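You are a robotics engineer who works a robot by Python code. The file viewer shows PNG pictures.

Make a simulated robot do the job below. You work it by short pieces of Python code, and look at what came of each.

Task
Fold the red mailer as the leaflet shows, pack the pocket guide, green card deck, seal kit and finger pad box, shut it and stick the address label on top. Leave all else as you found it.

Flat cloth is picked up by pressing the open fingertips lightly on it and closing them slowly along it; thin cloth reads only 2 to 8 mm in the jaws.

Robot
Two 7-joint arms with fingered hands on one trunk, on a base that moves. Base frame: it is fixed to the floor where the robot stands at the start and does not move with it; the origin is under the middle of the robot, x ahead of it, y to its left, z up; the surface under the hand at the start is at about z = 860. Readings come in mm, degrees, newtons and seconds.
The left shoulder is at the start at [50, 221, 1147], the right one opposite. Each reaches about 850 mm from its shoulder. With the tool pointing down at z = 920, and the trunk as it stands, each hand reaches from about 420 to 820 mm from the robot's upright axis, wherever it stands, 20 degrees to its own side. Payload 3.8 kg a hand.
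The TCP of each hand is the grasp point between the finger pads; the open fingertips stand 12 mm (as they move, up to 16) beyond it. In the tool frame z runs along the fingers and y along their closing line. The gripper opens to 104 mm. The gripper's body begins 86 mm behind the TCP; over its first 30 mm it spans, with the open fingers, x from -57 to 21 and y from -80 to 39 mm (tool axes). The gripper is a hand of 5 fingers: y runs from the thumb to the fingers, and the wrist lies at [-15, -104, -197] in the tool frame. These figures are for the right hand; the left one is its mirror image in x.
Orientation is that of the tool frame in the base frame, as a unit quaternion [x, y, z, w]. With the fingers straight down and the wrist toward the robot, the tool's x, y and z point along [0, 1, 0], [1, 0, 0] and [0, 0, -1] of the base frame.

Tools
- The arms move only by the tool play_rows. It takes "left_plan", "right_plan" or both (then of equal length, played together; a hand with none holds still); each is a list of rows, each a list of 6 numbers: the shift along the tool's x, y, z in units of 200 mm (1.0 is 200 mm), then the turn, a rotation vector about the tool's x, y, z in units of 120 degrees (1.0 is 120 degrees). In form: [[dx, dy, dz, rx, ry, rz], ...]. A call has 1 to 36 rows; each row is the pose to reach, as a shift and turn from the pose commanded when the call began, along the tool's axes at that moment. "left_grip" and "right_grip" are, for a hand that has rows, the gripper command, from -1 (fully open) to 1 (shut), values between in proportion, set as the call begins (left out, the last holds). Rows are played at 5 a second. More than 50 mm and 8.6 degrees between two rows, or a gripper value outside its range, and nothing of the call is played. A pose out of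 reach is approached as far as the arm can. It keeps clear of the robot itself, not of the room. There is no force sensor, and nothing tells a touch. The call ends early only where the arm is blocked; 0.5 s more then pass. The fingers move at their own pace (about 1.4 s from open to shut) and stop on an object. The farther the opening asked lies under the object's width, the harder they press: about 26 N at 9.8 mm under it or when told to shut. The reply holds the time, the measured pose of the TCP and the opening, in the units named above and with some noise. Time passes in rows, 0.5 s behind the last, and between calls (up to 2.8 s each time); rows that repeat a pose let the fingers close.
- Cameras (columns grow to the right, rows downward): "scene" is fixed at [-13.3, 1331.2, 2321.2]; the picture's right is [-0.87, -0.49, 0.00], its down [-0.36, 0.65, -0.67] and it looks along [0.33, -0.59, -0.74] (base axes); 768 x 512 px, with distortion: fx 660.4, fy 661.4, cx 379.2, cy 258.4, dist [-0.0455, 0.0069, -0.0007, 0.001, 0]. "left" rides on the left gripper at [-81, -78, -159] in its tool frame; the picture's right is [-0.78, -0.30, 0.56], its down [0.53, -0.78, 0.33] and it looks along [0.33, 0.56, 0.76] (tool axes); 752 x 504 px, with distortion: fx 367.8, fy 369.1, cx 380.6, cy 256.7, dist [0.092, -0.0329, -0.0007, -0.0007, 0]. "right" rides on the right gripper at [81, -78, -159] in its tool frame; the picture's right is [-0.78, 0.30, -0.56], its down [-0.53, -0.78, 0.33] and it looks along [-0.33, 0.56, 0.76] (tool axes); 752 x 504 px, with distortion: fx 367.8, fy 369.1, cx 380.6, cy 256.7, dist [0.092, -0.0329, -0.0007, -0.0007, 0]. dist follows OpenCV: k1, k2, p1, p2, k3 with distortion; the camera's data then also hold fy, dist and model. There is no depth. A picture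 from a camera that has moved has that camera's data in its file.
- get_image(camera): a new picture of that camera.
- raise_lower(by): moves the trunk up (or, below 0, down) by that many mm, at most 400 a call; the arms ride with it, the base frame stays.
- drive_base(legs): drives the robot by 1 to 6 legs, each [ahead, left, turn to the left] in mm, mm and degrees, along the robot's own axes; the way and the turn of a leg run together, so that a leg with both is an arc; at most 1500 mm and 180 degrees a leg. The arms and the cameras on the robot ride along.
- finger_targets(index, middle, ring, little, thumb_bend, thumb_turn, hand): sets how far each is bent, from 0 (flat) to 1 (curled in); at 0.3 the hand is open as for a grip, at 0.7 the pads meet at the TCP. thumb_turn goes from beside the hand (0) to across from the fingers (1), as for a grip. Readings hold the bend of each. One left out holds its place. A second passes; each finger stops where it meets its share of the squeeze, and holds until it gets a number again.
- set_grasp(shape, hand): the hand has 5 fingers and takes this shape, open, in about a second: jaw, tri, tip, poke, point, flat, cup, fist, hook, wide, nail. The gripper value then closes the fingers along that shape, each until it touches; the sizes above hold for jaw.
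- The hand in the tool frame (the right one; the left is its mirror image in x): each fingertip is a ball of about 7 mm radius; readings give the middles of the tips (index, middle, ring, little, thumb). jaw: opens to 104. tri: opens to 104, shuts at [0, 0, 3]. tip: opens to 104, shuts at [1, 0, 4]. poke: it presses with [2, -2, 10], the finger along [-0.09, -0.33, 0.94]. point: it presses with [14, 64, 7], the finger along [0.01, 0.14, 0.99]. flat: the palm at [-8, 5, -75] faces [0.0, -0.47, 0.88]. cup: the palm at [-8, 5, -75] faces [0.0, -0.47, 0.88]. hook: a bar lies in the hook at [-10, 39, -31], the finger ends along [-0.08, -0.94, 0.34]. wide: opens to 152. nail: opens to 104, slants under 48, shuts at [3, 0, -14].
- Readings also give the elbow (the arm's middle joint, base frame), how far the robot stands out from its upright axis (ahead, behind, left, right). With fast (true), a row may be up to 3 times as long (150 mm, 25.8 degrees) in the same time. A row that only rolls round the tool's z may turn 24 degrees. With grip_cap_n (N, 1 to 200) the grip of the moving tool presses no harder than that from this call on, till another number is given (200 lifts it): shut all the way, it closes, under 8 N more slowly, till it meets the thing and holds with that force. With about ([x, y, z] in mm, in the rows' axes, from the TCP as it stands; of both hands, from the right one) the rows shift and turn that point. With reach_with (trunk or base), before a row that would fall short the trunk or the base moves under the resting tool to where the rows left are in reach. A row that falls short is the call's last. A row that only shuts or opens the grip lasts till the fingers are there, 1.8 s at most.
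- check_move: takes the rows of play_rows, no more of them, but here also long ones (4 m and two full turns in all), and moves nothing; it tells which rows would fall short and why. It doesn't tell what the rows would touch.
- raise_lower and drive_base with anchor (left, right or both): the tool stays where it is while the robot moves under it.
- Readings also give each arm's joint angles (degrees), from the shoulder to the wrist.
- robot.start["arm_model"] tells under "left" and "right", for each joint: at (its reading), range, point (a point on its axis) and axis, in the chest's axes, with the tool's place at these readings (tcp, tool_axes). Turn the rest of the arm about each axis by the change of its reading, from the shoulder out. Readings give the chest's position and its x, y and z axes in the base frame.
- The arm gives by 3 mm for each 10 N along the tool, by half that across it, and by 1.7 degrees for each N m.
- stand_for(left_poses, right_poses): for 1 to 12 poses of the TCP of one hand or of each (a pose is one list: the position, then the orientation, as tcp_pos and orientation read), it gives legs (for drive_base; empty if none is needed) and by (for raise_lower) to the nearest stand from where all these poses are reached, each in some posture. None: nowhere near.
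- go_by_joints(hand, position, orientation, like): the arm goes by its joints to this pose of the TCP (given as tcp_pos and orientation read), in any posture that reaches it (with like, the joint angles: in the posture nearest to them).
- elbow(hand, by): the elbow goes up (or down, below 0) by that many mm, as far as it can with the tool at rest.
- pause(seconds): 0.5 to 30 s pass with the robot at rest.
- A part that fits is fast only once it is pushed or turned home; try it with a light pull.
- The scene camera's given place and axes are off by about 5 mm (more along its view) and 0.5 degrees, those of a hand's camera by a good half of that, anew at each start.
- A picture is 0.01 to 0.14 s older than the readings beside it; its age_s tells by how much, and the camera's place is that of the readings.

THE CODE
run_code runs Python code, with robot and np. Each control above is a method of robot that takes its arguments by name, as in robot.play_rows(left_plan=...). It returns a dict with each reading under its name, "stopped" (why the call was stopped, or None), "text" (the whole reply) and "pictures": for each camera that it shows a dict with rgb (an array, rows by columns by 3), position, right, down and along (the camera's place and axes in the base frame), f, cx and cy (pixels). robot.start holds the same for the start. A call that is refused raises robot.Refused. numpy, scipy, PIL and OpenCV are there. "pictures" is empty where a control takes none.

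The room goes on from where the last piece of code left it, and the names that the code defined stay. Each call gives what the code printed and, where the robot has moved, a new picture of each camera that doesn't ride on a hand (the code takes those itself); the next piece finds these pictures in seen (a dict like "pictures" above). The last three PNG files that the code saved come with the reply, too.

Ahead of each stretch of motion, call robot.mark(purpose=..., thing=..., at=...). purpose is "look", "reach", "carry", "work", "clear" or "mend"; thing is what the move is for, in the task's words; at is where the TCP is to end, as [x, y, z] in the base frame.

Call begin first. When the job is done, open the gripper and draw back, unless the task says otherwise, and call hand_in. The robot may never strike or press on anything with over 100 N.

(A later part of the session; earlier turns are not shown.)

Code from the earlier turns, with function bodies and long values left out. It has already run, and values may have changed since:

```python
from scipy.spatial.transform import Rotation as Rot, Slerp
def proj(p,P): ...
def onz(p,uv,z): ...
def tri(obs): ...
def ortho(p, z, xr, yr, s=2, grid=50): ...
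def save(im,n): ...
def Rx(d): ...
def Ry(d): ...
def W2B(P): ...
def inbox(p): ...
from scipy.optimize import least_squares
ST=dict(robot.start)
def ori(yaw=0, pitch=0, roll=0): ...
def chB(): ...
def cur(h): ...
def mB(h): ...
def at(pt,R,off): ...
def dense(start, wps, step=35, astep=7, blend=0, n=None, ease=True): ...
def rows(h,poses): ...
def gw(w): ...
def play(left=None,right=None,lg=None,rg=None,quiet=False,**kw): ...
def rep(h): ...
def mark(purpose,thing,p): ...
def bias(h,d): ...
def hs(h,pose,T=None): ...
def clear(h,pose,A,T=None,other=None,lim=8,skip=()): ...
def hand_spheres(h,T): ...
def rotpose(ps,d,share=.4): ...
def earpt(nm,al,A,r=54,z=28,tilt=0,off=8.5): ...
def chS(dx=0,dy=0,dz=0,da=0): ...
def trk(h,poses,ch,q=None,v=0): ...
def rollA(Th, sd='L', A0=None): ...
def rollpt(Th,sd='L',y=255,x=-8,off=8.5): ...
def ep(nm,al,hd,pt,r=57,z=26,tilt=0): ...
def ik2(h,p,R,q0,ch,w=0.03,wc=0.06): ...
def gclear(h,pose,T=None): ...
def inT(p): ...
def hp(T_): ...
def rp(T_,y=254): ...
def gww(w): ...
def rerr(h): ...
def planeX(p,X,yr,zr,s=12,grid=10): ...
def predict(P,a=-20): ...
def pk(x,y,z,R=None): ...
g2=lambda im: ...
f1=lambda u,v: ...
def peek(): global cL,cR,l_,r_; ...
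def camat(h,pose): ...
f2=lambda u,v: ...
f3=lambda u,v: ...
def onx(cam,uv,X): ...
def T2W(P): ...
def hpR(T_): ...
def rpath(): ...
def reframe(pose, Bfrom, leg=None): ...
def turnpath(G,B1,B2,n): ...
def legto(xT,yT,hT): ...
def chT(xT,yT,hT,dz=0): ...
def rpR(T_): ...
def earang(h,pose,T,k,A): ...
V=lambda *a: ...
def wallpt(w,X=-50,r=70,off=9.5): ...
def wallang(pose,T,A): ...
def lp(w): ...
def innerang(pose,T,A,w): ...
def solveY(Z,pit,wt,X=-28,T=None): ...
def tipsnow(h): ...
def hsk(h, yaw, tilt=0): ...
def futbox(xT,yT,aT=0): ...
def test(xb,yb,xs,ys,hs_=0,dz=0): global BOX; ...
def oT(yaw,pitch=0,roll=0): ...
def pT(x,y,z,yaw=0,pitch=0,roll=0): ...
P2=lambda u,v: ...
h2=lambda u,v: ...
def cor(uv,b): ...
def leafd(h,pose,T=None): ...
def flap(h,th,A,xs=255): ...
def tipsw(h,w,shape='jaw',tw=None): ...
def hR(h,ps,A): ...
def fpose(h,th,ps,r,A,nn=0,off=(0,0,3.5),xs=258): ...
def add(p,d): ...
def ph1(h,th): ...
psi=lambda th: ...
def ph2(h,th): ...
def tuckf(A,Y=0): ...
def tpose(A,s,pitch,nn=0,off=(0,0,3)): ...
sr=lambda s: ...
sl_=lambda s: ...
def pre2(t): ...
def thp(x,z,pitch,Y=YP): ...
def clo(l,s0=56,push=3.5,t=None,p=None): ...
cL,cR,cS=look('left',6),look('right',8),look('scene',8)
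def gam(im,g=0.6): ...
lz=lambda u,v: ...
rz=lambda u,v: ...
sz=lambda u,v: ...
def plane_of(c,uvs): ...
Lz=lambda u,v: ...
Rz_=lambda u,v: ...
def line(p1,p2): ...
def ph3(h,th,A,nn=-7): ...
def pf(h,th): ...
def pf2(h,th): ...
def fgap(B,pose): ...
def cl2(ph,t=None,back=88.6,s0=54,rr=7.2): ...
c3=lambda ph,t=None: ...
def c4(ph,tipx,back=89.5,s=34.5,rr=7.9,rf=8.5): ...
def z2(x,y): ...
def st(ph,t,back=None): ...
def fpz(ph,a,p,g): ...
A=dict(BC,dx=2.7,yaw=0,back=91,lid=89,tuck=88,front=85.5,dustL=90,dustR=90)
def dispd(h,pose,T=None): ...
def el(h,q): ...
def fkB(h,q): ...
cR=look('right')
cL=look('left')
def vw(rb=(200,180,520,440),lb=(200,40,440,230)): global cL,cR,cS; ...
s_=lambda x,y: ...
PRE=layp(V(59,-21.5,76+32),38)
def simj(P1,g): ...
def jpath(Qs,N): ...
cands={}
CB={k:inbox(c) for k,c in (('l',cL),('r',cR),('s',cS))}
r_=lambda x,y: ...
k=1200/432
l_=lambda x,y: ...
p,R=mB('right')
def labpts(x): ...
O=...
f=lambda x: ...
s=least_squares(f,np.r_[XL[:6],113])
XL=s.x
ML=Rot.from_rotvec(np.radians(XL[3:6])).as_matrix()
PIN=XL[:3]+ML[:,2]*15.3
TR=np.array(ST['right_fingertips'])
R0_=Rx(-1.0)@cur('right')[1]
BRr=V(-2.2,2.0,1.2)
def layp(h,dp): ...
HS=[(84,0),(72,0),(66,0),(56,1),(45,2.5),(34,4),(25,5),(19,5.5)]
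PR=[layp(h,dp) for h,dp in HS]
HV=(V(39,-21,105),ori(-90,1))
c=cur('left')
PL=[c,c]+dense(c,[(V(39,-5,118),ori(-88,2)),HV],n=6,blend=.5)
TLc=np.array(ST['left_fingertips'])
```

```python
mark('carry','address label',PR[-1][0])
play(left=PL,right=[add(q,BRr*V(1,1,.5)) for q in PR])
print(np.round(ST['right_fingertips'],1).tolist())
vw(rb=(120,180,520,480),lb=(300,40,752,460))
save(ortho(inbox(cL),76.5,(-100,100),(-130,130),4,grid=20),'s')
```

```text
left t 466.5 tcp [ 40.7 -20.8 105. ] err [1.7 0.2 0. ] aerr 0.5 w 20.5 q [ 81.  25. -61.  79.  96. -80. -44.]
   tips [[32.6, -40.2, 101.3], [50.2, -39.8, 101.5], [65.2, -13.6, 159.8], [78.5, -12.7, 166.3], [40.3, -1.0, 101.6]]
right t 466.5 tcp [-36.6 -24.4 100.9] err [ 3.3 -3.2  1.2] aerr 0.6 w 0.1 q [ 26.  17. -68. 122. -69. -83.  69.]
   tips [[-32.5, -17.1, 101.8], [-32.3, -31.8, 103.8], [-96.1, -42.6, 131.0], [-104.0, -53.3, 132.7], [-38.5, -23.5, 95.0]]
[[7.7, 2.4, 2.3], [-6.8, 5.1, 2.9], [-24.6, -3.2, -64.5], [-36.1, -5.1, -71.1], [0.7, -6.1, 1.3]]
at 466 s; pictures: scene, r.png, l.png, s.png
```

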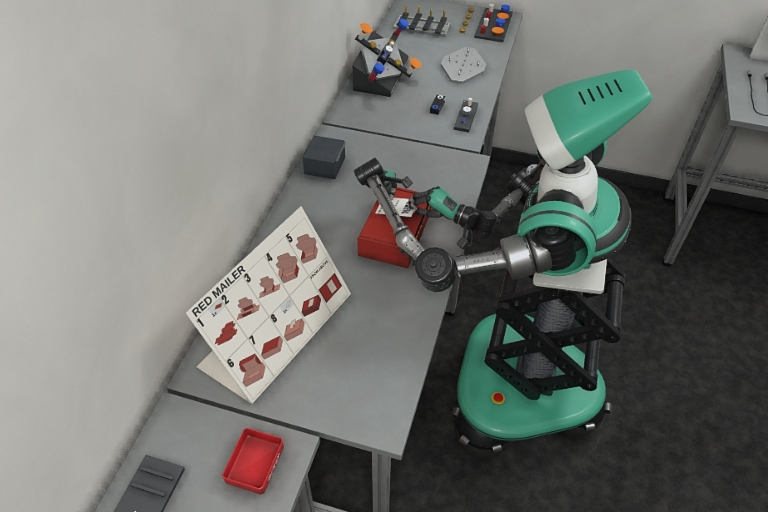

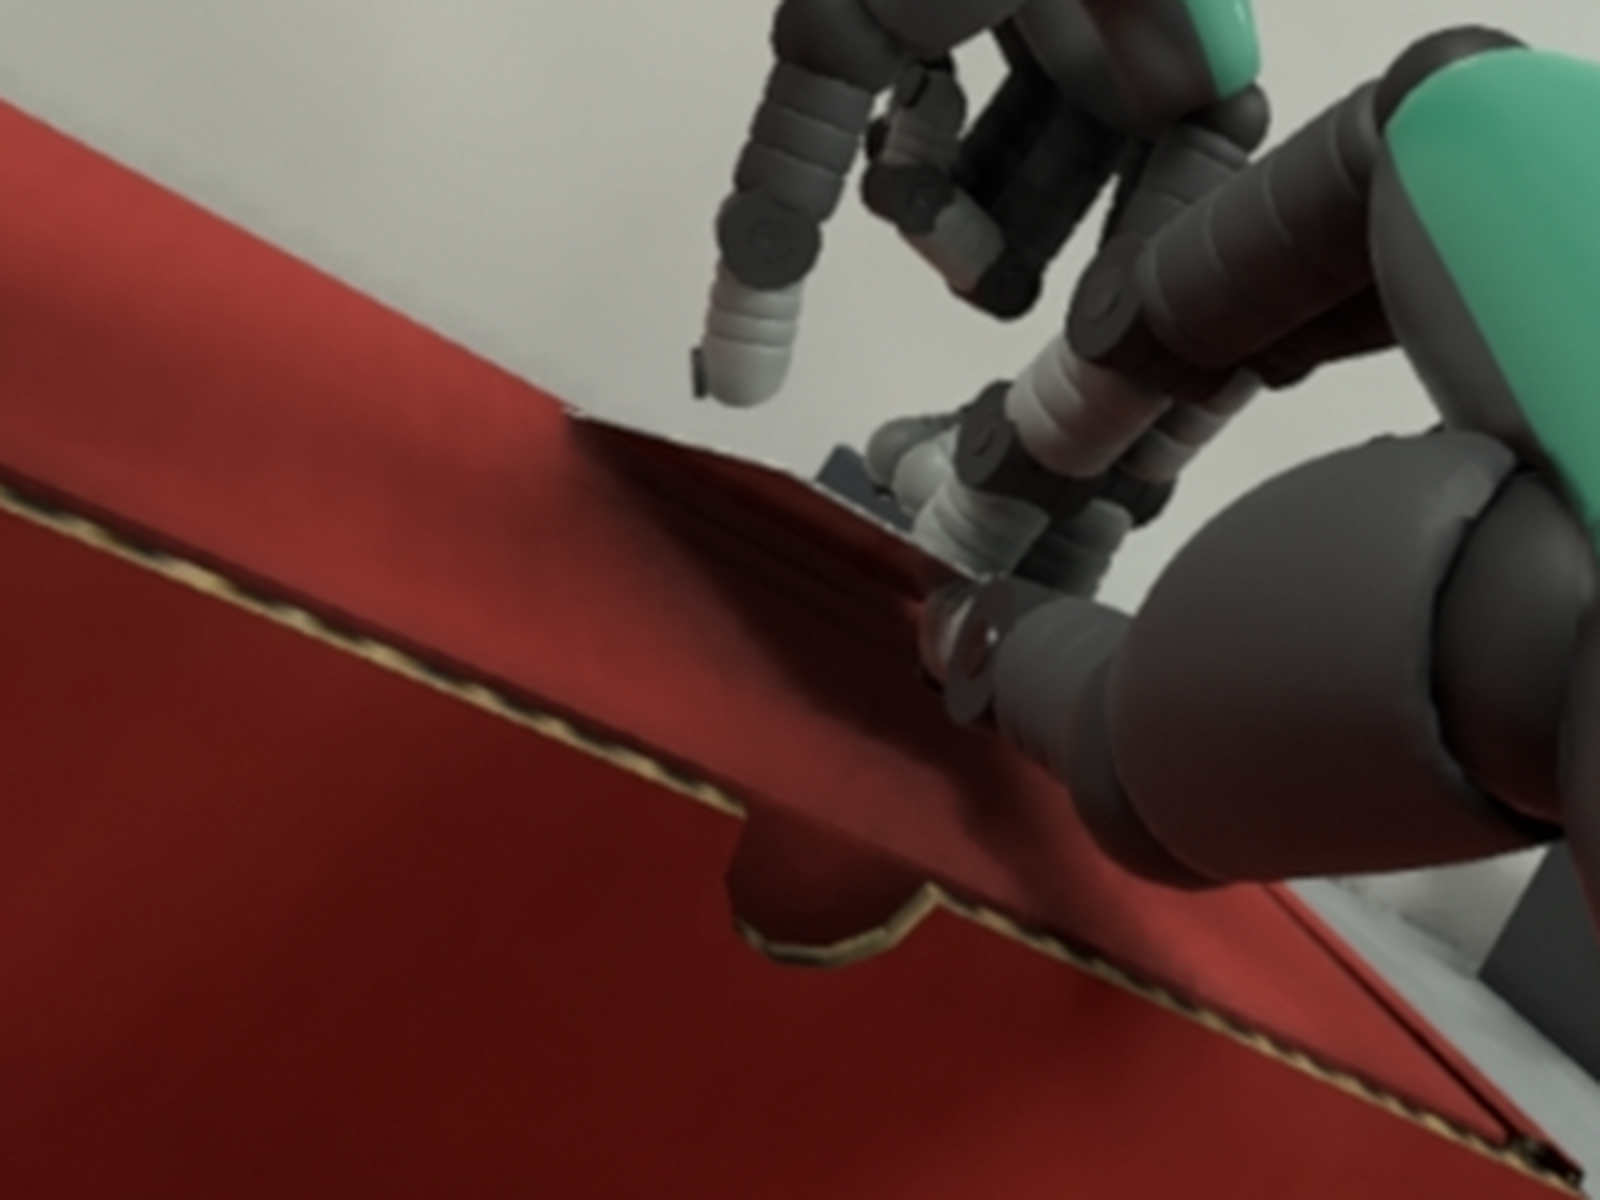

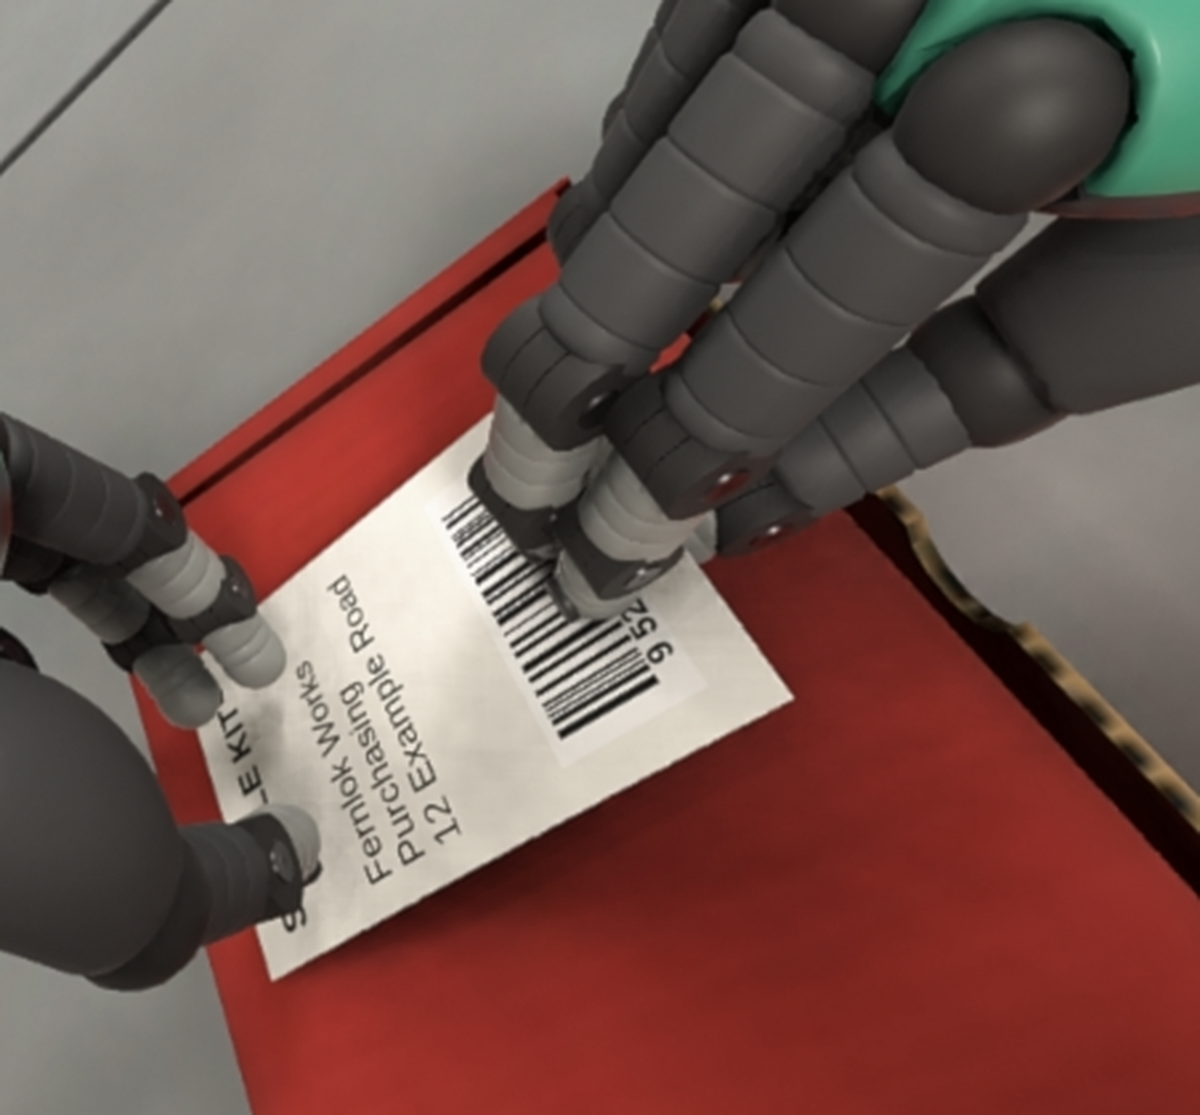

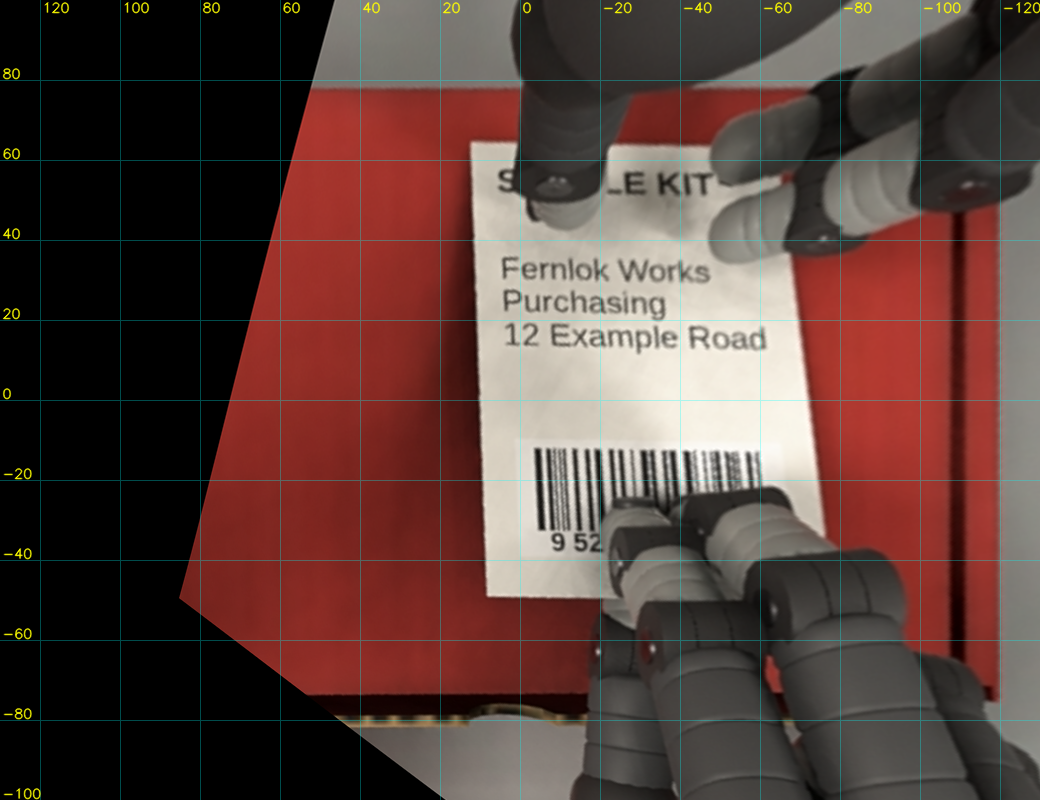

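```python
c=cur('right');cl=cur('left')
PR=[add(c,V(-2.5,2.5,-1.5)),add(c,V(-5,4.5,-3.5))]
PRS=(V(39.5,-20,86.3),ori(-90,1))
PL=[add(cl,V(0,0,-2)),add(cl,V(0,.5,-8)),add(PRS,V(0,0,5)),add(PRS,V(0,0,1.5)),PRS]
mark('work','address label',PRS[0])
play(left=PL,right=PR)
vw(rb=(120,180,520,480),lb=(300,40,752,460))
save(ortho(inbox(cL),76.5,(-100,100),(-130,130),4,grid=20),'s')
```

```text
left t 468.0 tcp [ 40.6 -22.   93.9] err [ 1.1 -2.   7.6] aerr 0.4 w 25.6 q [ 80.  26. -62.  79.  97. -78. -45.]
   tips [[32.8, -40.2, 90.9], [50.2, -41.1, 90.6], [65.1, -14.2, 148.6], [78.4, -13.2, 155.1], [40.3, -2.2, 90.2]]
right t 468.0 tcp [-42.4 -20.4  96.2] err [ 2.5 -3.6 -0. ] aerr 0.5 w 0.1 q [ 26.  16. -69. 122. -70. -84.  70.]
   tips [[-36.3, -12.2, 98.5], [-38.6, -29.6, 98.5], [-101.8, -38.7, 126.4], [-109.7, -49.4, 128.1], [-44.3, -19.4, 90.3]]
at 468 s; pictures: scene, r.png, l.png, s.png
```

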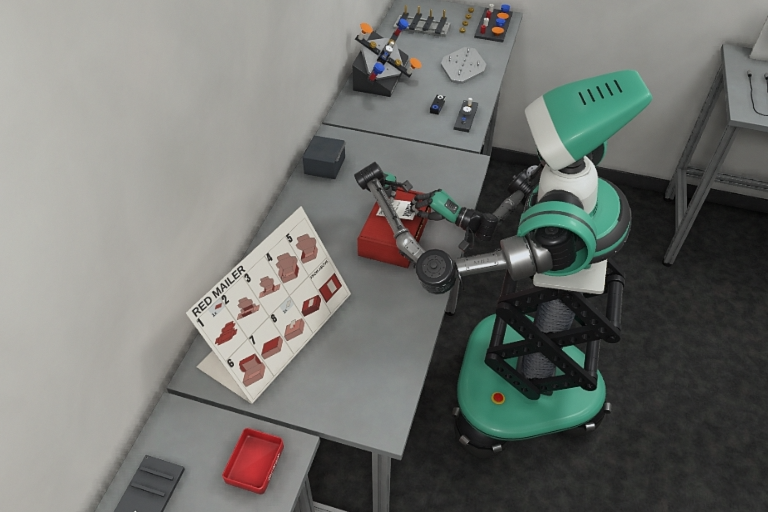

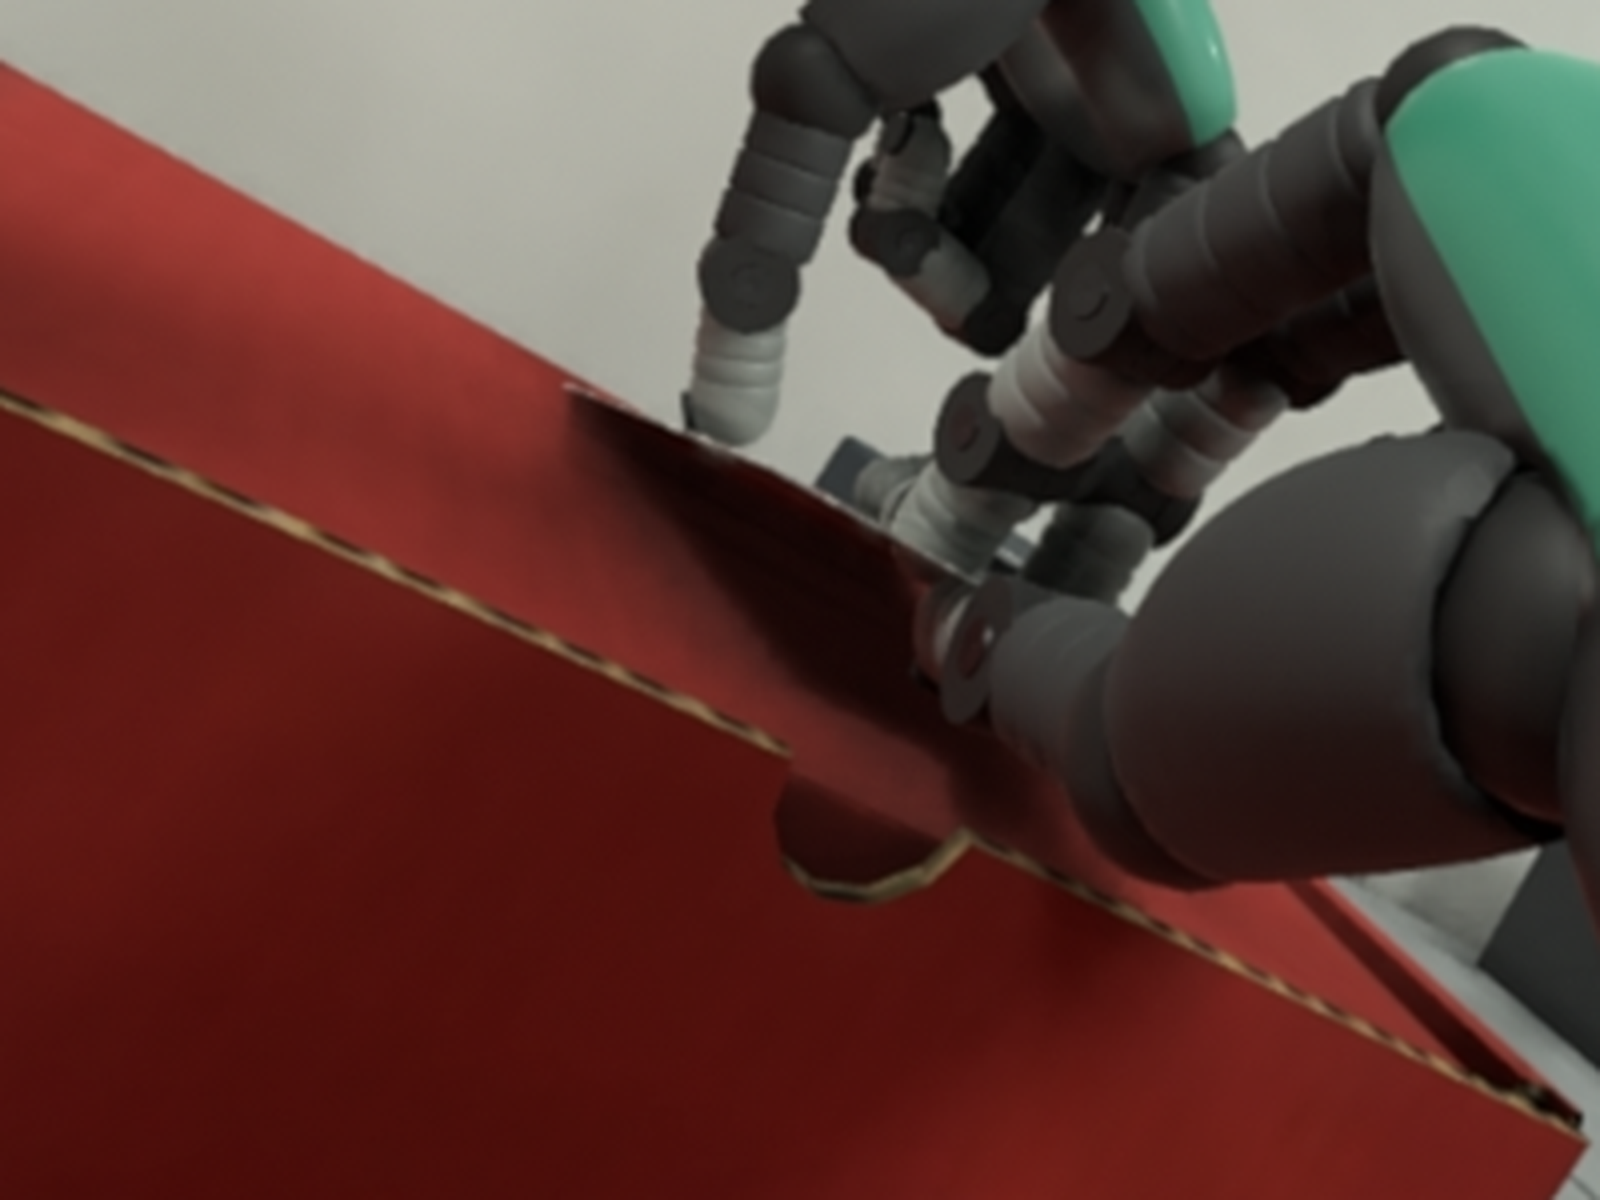

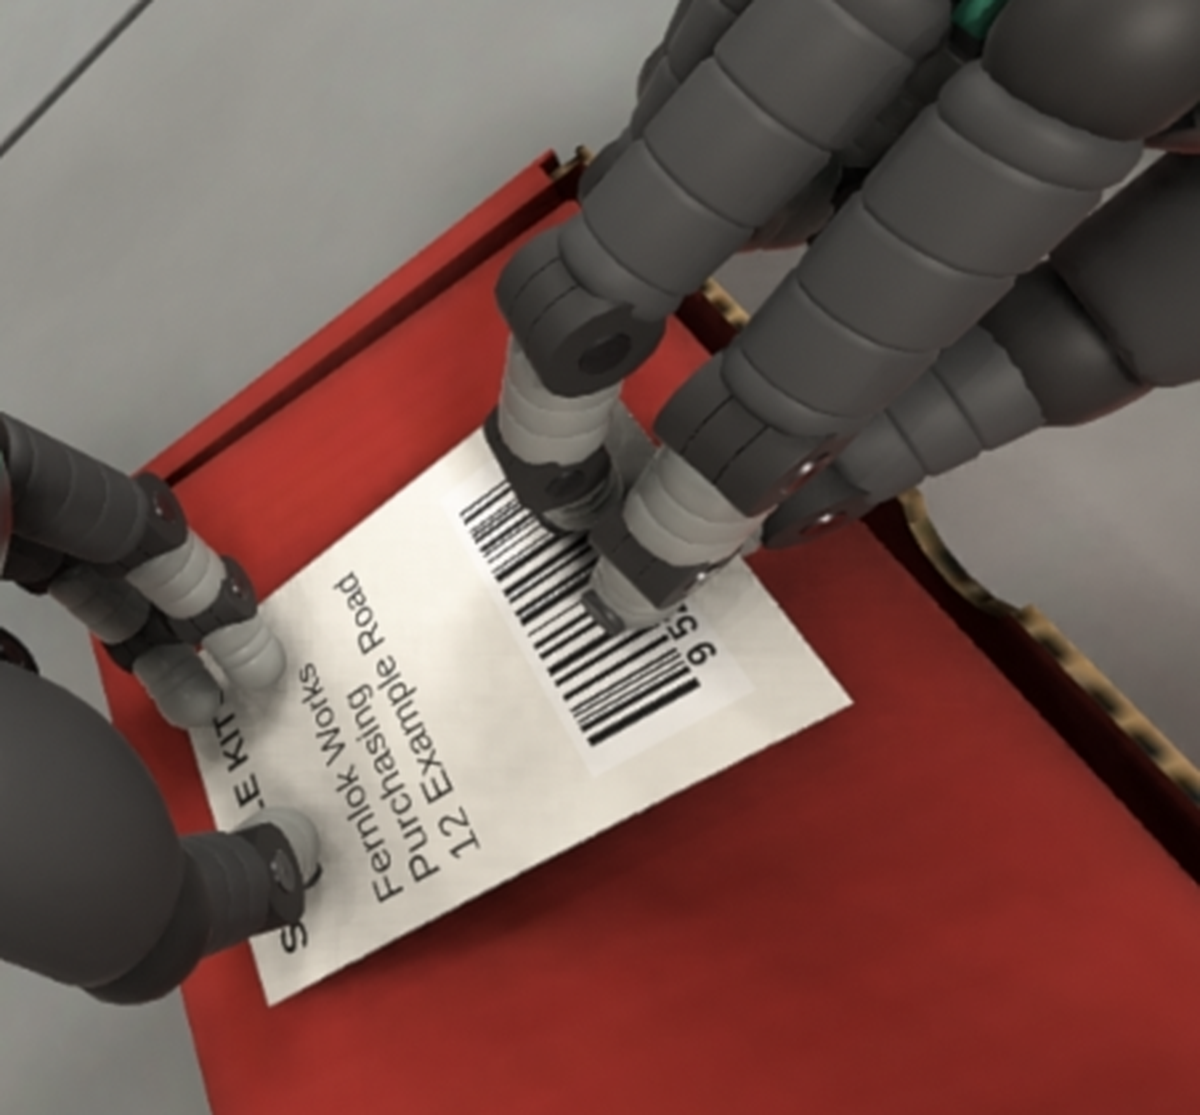

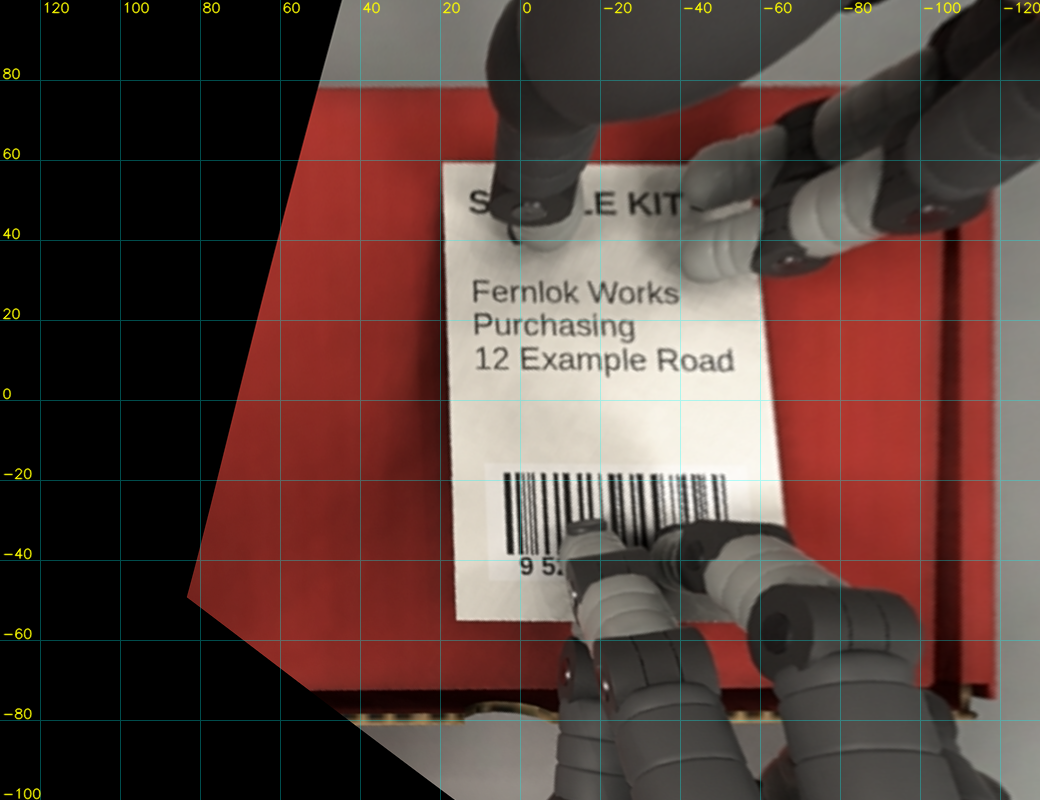

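```python
c=cur('right')
P=[add(c,V(0,0,1))]+[(c[0]+d,Ry(a)@c[1]) for d,a in ((V(-8,0,1.5),2),(V(-19,0,3),5),(V(-32,-2,8),7),(V(-42,-8,18),8))]
for q in P:print(q[0].round(),clear('right',q,A,tipsw('right',7,'tri'),lim=6))
print(robot.check_move(right_plan=rows('right',P))['text'].split('\n')[0])
mark('clear','address label',P[-1][0])
play(right=[c],rg=gw(7))
play(right=P[1:])
rep('left')
vw(rb=(120,180,520,480),lb=(300,40,752,460))
save(ortho(inbox(cL),76,(-100,100),(-130,130),4,grid=20),'s')
```

```text
[-45. -17.  97.] {'thumbM>lid-': 4, 'thumbT>lid-': 1}
[-53. -17.  98.] {'thumbM>lid-': 6, 'thumbT>lid-': 1}
[-64. -17.  99.] {'thumbT>lid-': 3, 'thumbT>tuck+': 4}
[-77. -19. 104.] {}
[-87. -25. 114.] {}
every row is in reach
right t 469.3 tcp [-42.2 -19.9  96.3] err [ 2.7 -3.2  0.1] aerr 0.4 w 8.3 q [ 26.  16. -69. 122. -70. -84.  69.]
   tips [[-35.2, -11.1, 101.1], [-36.9, -28.6, 102.9], [-101.5, -38.1, 126.9], [-109.3, -48.8, 128.7], [-45.9, -18.0, 84.1]]
right t 470.7 tcp [-85.5 -27.  113.6] err [ 1.4 -2.3 -0.6] aerr 0.2 w 6.0 q [ 23.  14. -69. 132. -66. -90.  58.]
   tips [[-74.7, -18.2, 118.9], [-76.4, -37.1, 119.0], [-135.2, -46.0, 144.4], [-143.1, -57.0, 147.6], [-90.3, -26.8, 103.4]]
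left t 470.7 tcp [ 40.6 -20.1  90. ] err [ 1.1 -0.1  3.7] aerr 0.5 w 24.3 q [ 80.  26. -63.  79.  96. -78. -45.]
   tips [[31.7, -38.9, 86.2], [49.0, -39.0, 85.9], [65.6, -12.5, 145.0], [76.8, -12.0, 151.1], [40.6, 1.1, 87.0]]
at 471 s; pictures: scene, r.png, l.png, s.png
```

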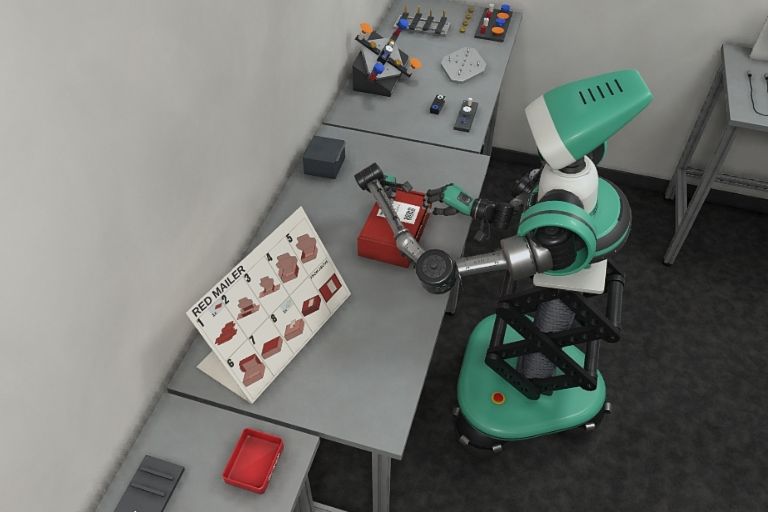

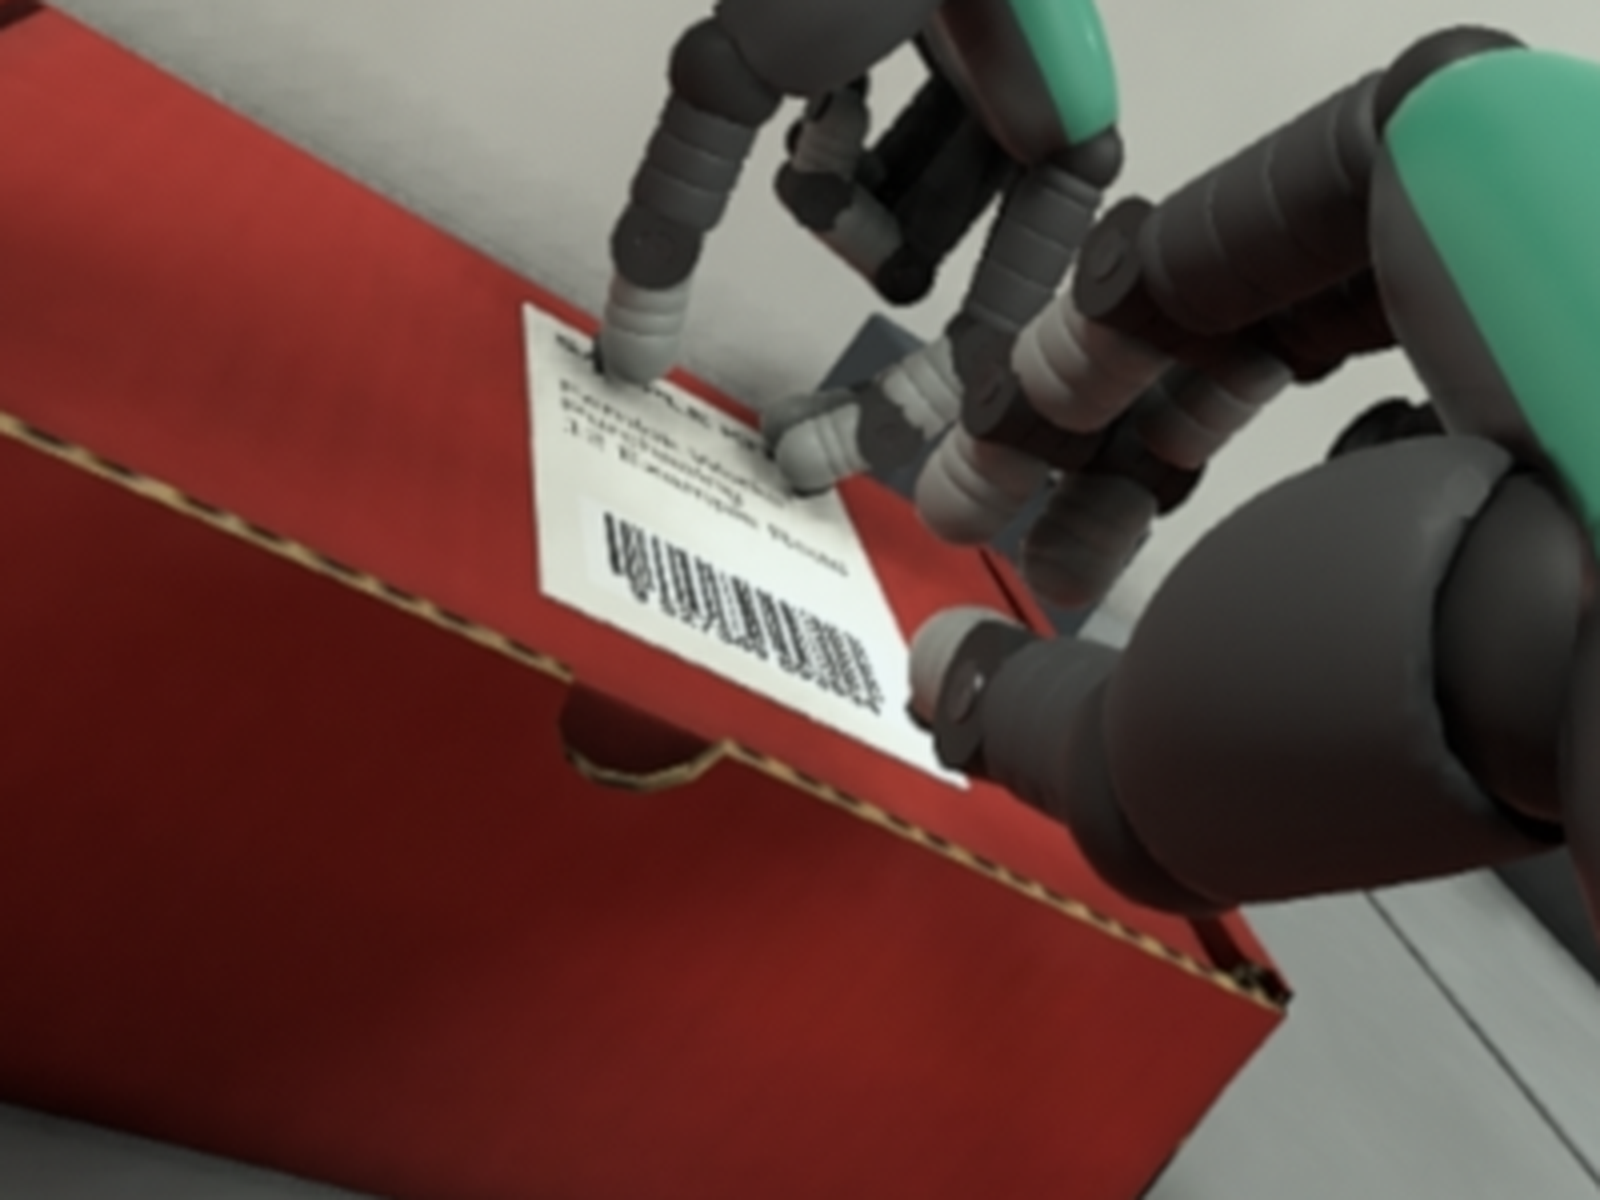

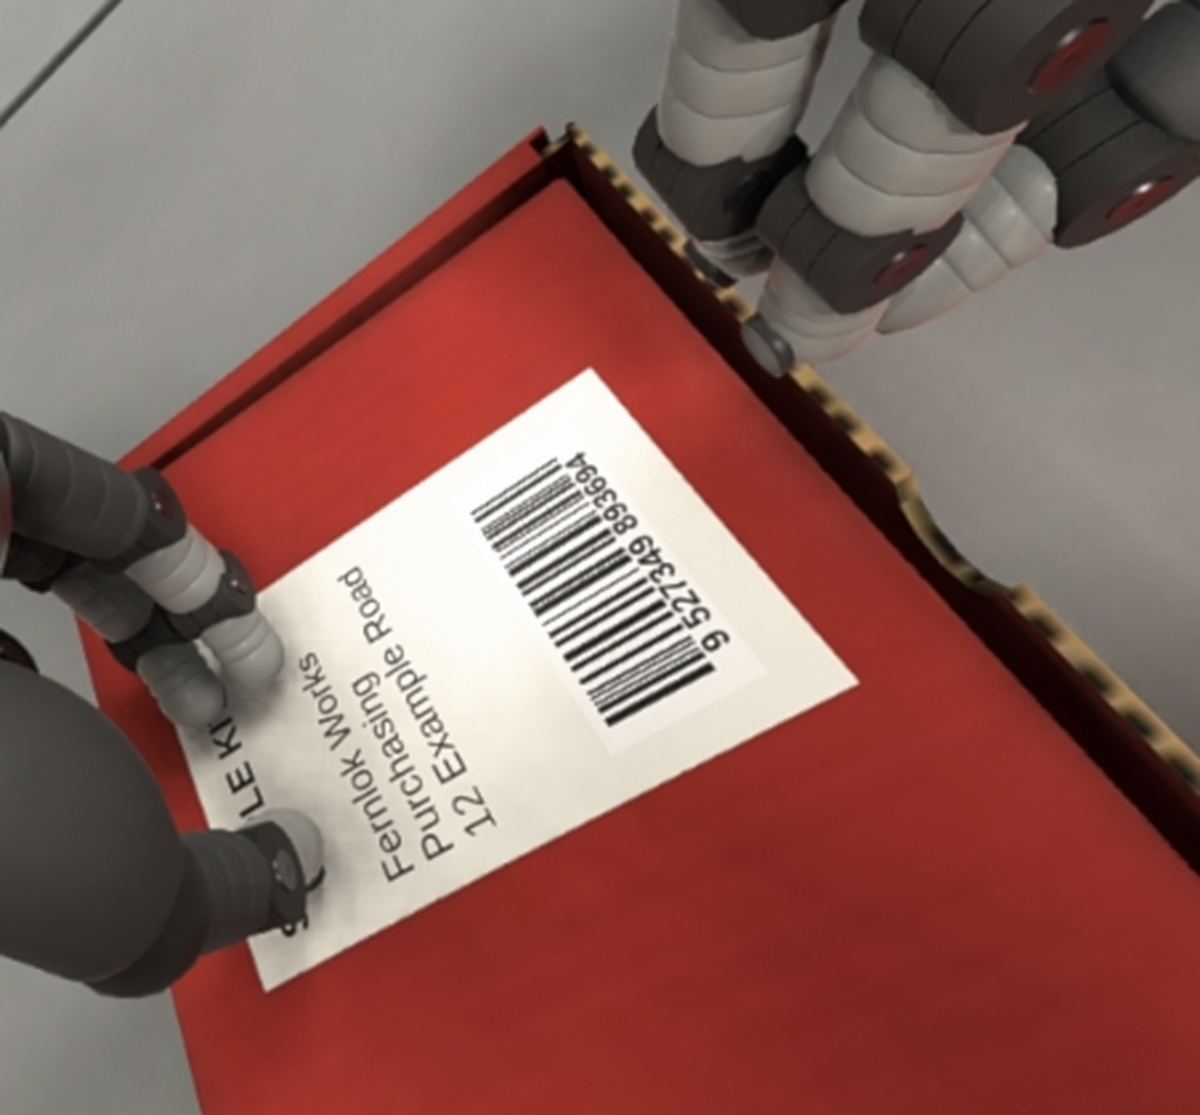

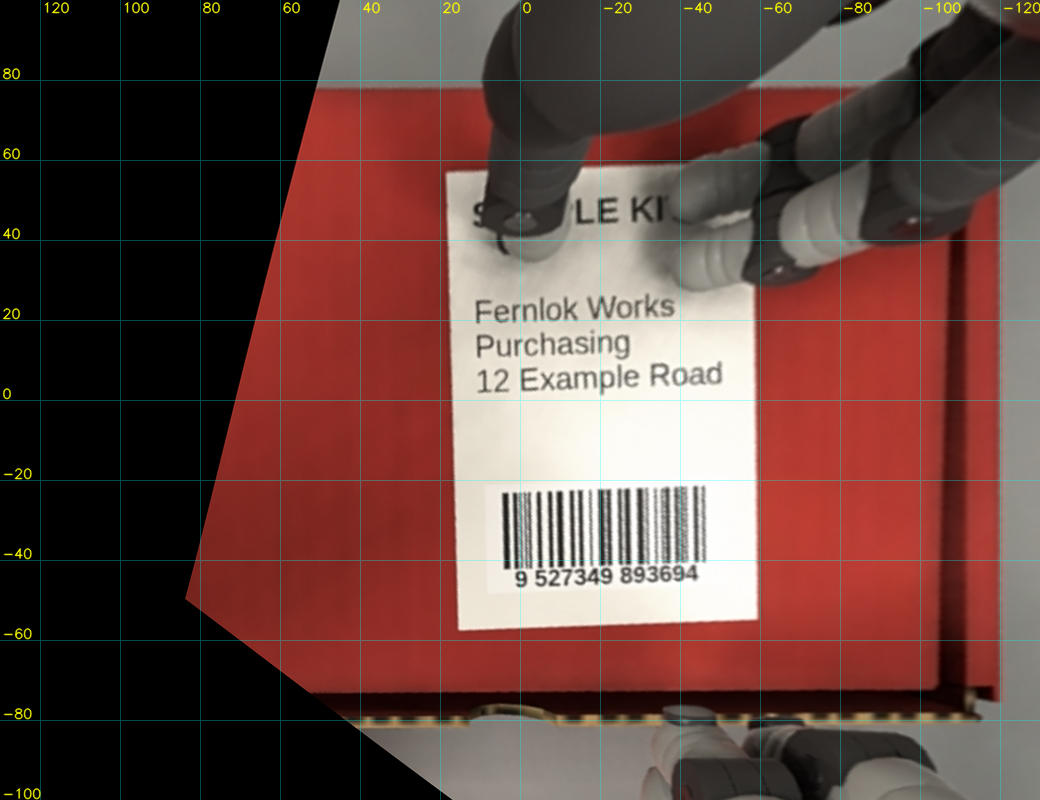

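```python
Rp=cur('left')[1];PL=[]
xs=[39.5,13.5,-12.5,-38.5];zs=[90,89.3,88.6,87.9]
for i in range(1,4):
    PL+=[(V(xs[i-1]-1,-20,zs[i-1]+3.5),Rp),(V((xs[i-1]+xs[i])/2,-20,zs[i]+7),Rp),(V(xs[i],-20,zs[i]+3.5),Rp),(V(xs[i],-20,zs[i]-3.5),Rp),(V(xs[i],-20,zs[i]-4.2),Rp),(V(xs[i],-20,zs[i]-4.2),Rp)]
c=cur('right')
RE=(V(-55,-215,200),ori(5,35))
PR=dense(c,[(c[0]+V(-2,-35,35),c[1]),RE],step=35,astep=6,blend=.8)
for a,b in zip(PL,PR):print(b[0].round(),clear('right',b,A,tipsw('right',104,'tri'),other=hs('left',a,TLc),lim=10))
PRp=PR+[PR[-1]]*(len(PL)-len(PR))
t=robot.check_move(right_plan=rows('right',PRp),left_plan=rows('left',PL))['text'].split('\n')[0];print(t)
if 'every row' in t:
    mark('work','address label',PL[-1][0])
    play(left=PL,right=PR,rg=-1)
    vw(rb=(0,0,400,400),lb=(300,40,752,460))
    save(ortho(inbox(cL),75,(-100,100),(-130,130),4,grid=20),'r')
```

```text
[-88. -36. 125.] {}
[-87. -59. 144.] {}
[-83. -86. 158.] {}
[ -77. -114.  167.] {}
[ -71. -143.  176.] {}
[ -64. -172.  186.] {}
[ -58. -201.  195.] {}
[ -55. -215.  200.] {}
right hand would fall short: row 3, 4, 5, 6, 7, 8, 9, 10, 11, 12, 13, 14, 15, 16, 17, 18 (row 3: joint 4 at its end (1 is at the shoulder); short by 11.0 mm and 1.0 degrees; the last pose is in reach with the trunk moved by 150.0 mm; with reach_with the robot looks for a place from which the rows are in reach)
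at 471 s; pictures: scene
```

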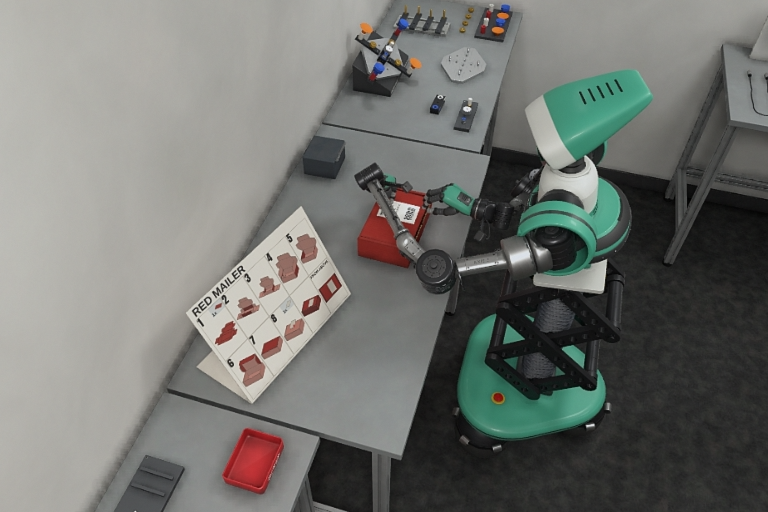

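```python
RE=(V(45,-260,185),ori(-3,40))
PR=dense(c,[(V(-72,-65,135),c[1]),(V(-15,-170,165),ori(-5,44)),RE],step=40,astep=6,blend=.8)
for a,b in zip(PL,PR):print(b[0].round(),clear('right',b,A,tipsw('right',104,'tri'),other=hs('left',a,TLc),lim=10))
PRp=PR+[PR[-1]]*(len(PL)-len(PR))
t=robot.check_move(right_plan=rows('right',PRp),left_plan=rows('left',PL))['text'].split('\n')[0];print(t)
ok=all(not clear('right',b,A,tipsw('right',min(104,20+18*i),'tri'),other=hs('left',a,TLc),lim=6) for i,(a,b) in enumerate(zip(PL,PR)));print(ok)
if 'every row' in t and ok:
    mark('work','address label',PL[-1][0])
    play(left=PL,right=PR,rg=-1)
    vw(rb=(0,100,400,500),lb=(300,40,752,460))
    save(ortho(inbox(cL),75,(-100,100),(-130,130),4,grid=20),'r')
```

```text
[-81. -40. 122.] {}
[-69. -69. 135.] {'indexT>>palm': 29}
[-53. -99. 145.] {}
[ -37. -129.  153.] {}
[ -21. -159.  162.] {}
[  -3. -188.  169.] {}
[  16. -217.  175.] {}
[  35. -246.  182.] {}
[  45. -260.  185.] {}
right hand would fall short: row 4, 5, 6, 7, 8, 9, 10 (row 4: joint 4 at its end (1 is at the shoulder); short by 18.0 mm and 1.0 degrees; another posture of the arm reaches the last pose; with reach_with the robot looks for a place from which the rows are in reach)
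True
at 471 s; pictures: scene
```

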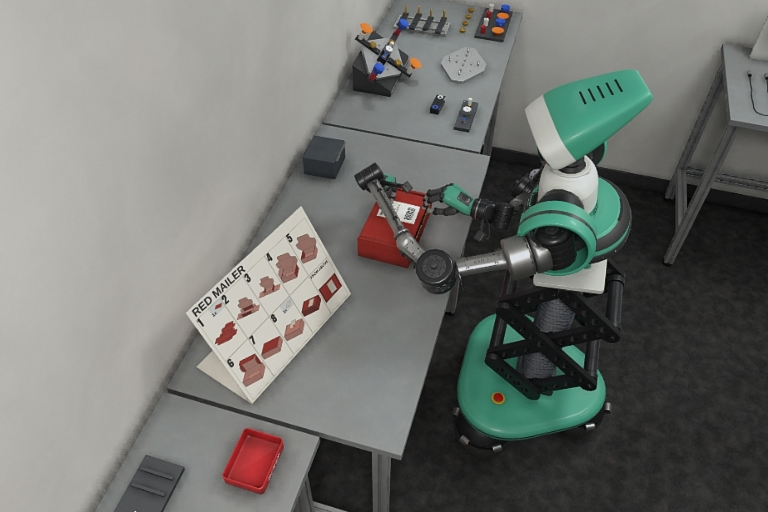

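```python
best=None
for mid,end in (((V(-60,-85,130),ori(-12,50)),(V(40,-230,140),ori(-15,50))),((V(-62,-90,130),ori(-15,50)),(V(20,-235,145),ori(-22,50))),((V(-45,-100,130),ori(-10,52)),(V(70,-230,150),ori(-10,52)))):
    PR=dense(c,[mid,end],step=36,astep=6,blend=.8);PRp=PR+[PR[-1]]*(len(PL)-len(PR))
    Q,E=trk('right',PR,chB())
    t=robot.check_move(right_plan=rows('right',PRp),left_plan=rows('left',PL))['text'].split('\n')[0]
    cl_=[clear('right',b,A,tipsw('right',min(104,20+18*i),'tri'),other=hs('left',a,TLc),lim=8) for i,(a,b) in enumerate(zip(PL,PR))]
    print(end[0],Q[:,3].max().round(),Q[:,5].min().round(),t[:120],cl_)
    if best is None and 'every row' in t and not any(cl_):best=PR
```

```text
[  40. -230.  140.] 139.0 -92.0 every row is in reach [{}, {}, {}, {}, {}, {}, {}, {}]
[  20. -235.  145.] 139.0 -94.0 every row is in reach [{}, {}, {}, {}, {}, {}, {}, {}]
[  70. -230.  150.] 138.0 -90.0 every row is in reach [{}, {}, {'indexT>>indexP': 27}, {'thumbT>sideR+': 8, 'thumbT>stripR-': 6, 'thumbT>innerR+': 7}, {}, {}, {}, {}, {}]
at 471 s; pictures: scene
```

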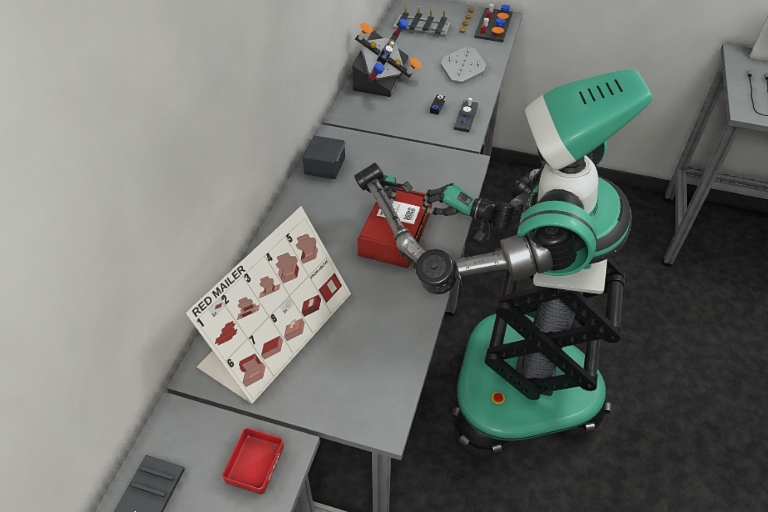

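```python
mark('work','address label',PL[-1][0])
play(left=PL,right=best,rg=gw(56))
vw(rb=(0,100,400,500),lb=(300,40,752,460))
save(ortho(inbox(cL),74,(-100,100),(-130,130),4,grid=20),'r')
```

```text
left t 475.4 tcp [-36.  -19.9  86.4] err [2.5 0.1 2.7] aerr 0.5 w 25.0 q [ 74.  36. -62. 102.  94. -75. -33.]
   tips [[-44.9, -38.7, 82.6], [-26.8, -39.1, 82.4], [-11.1, -12.2, 141.4], [0.1, -11.7, 147.5], [-36.3, -0.4, 82.9]]
right t 475.4 tcp [  41.4 -232.2  136.7] err [ 1.4 -2.2 -3.3] aerr 0.4 w 53.7 q [ 21.  40. -33. 135. -35. -76.  64.]
   tips [[68.1, -229.7, 160.6], [63.4, -247.9, 161.3], [-10.1, -244.9, 166.8], [-19.8, -253.7, 169.4], [21.8, -227.1, 108.1]]
at 475 s; pictures: scene, l.png, s.png, r.png
```

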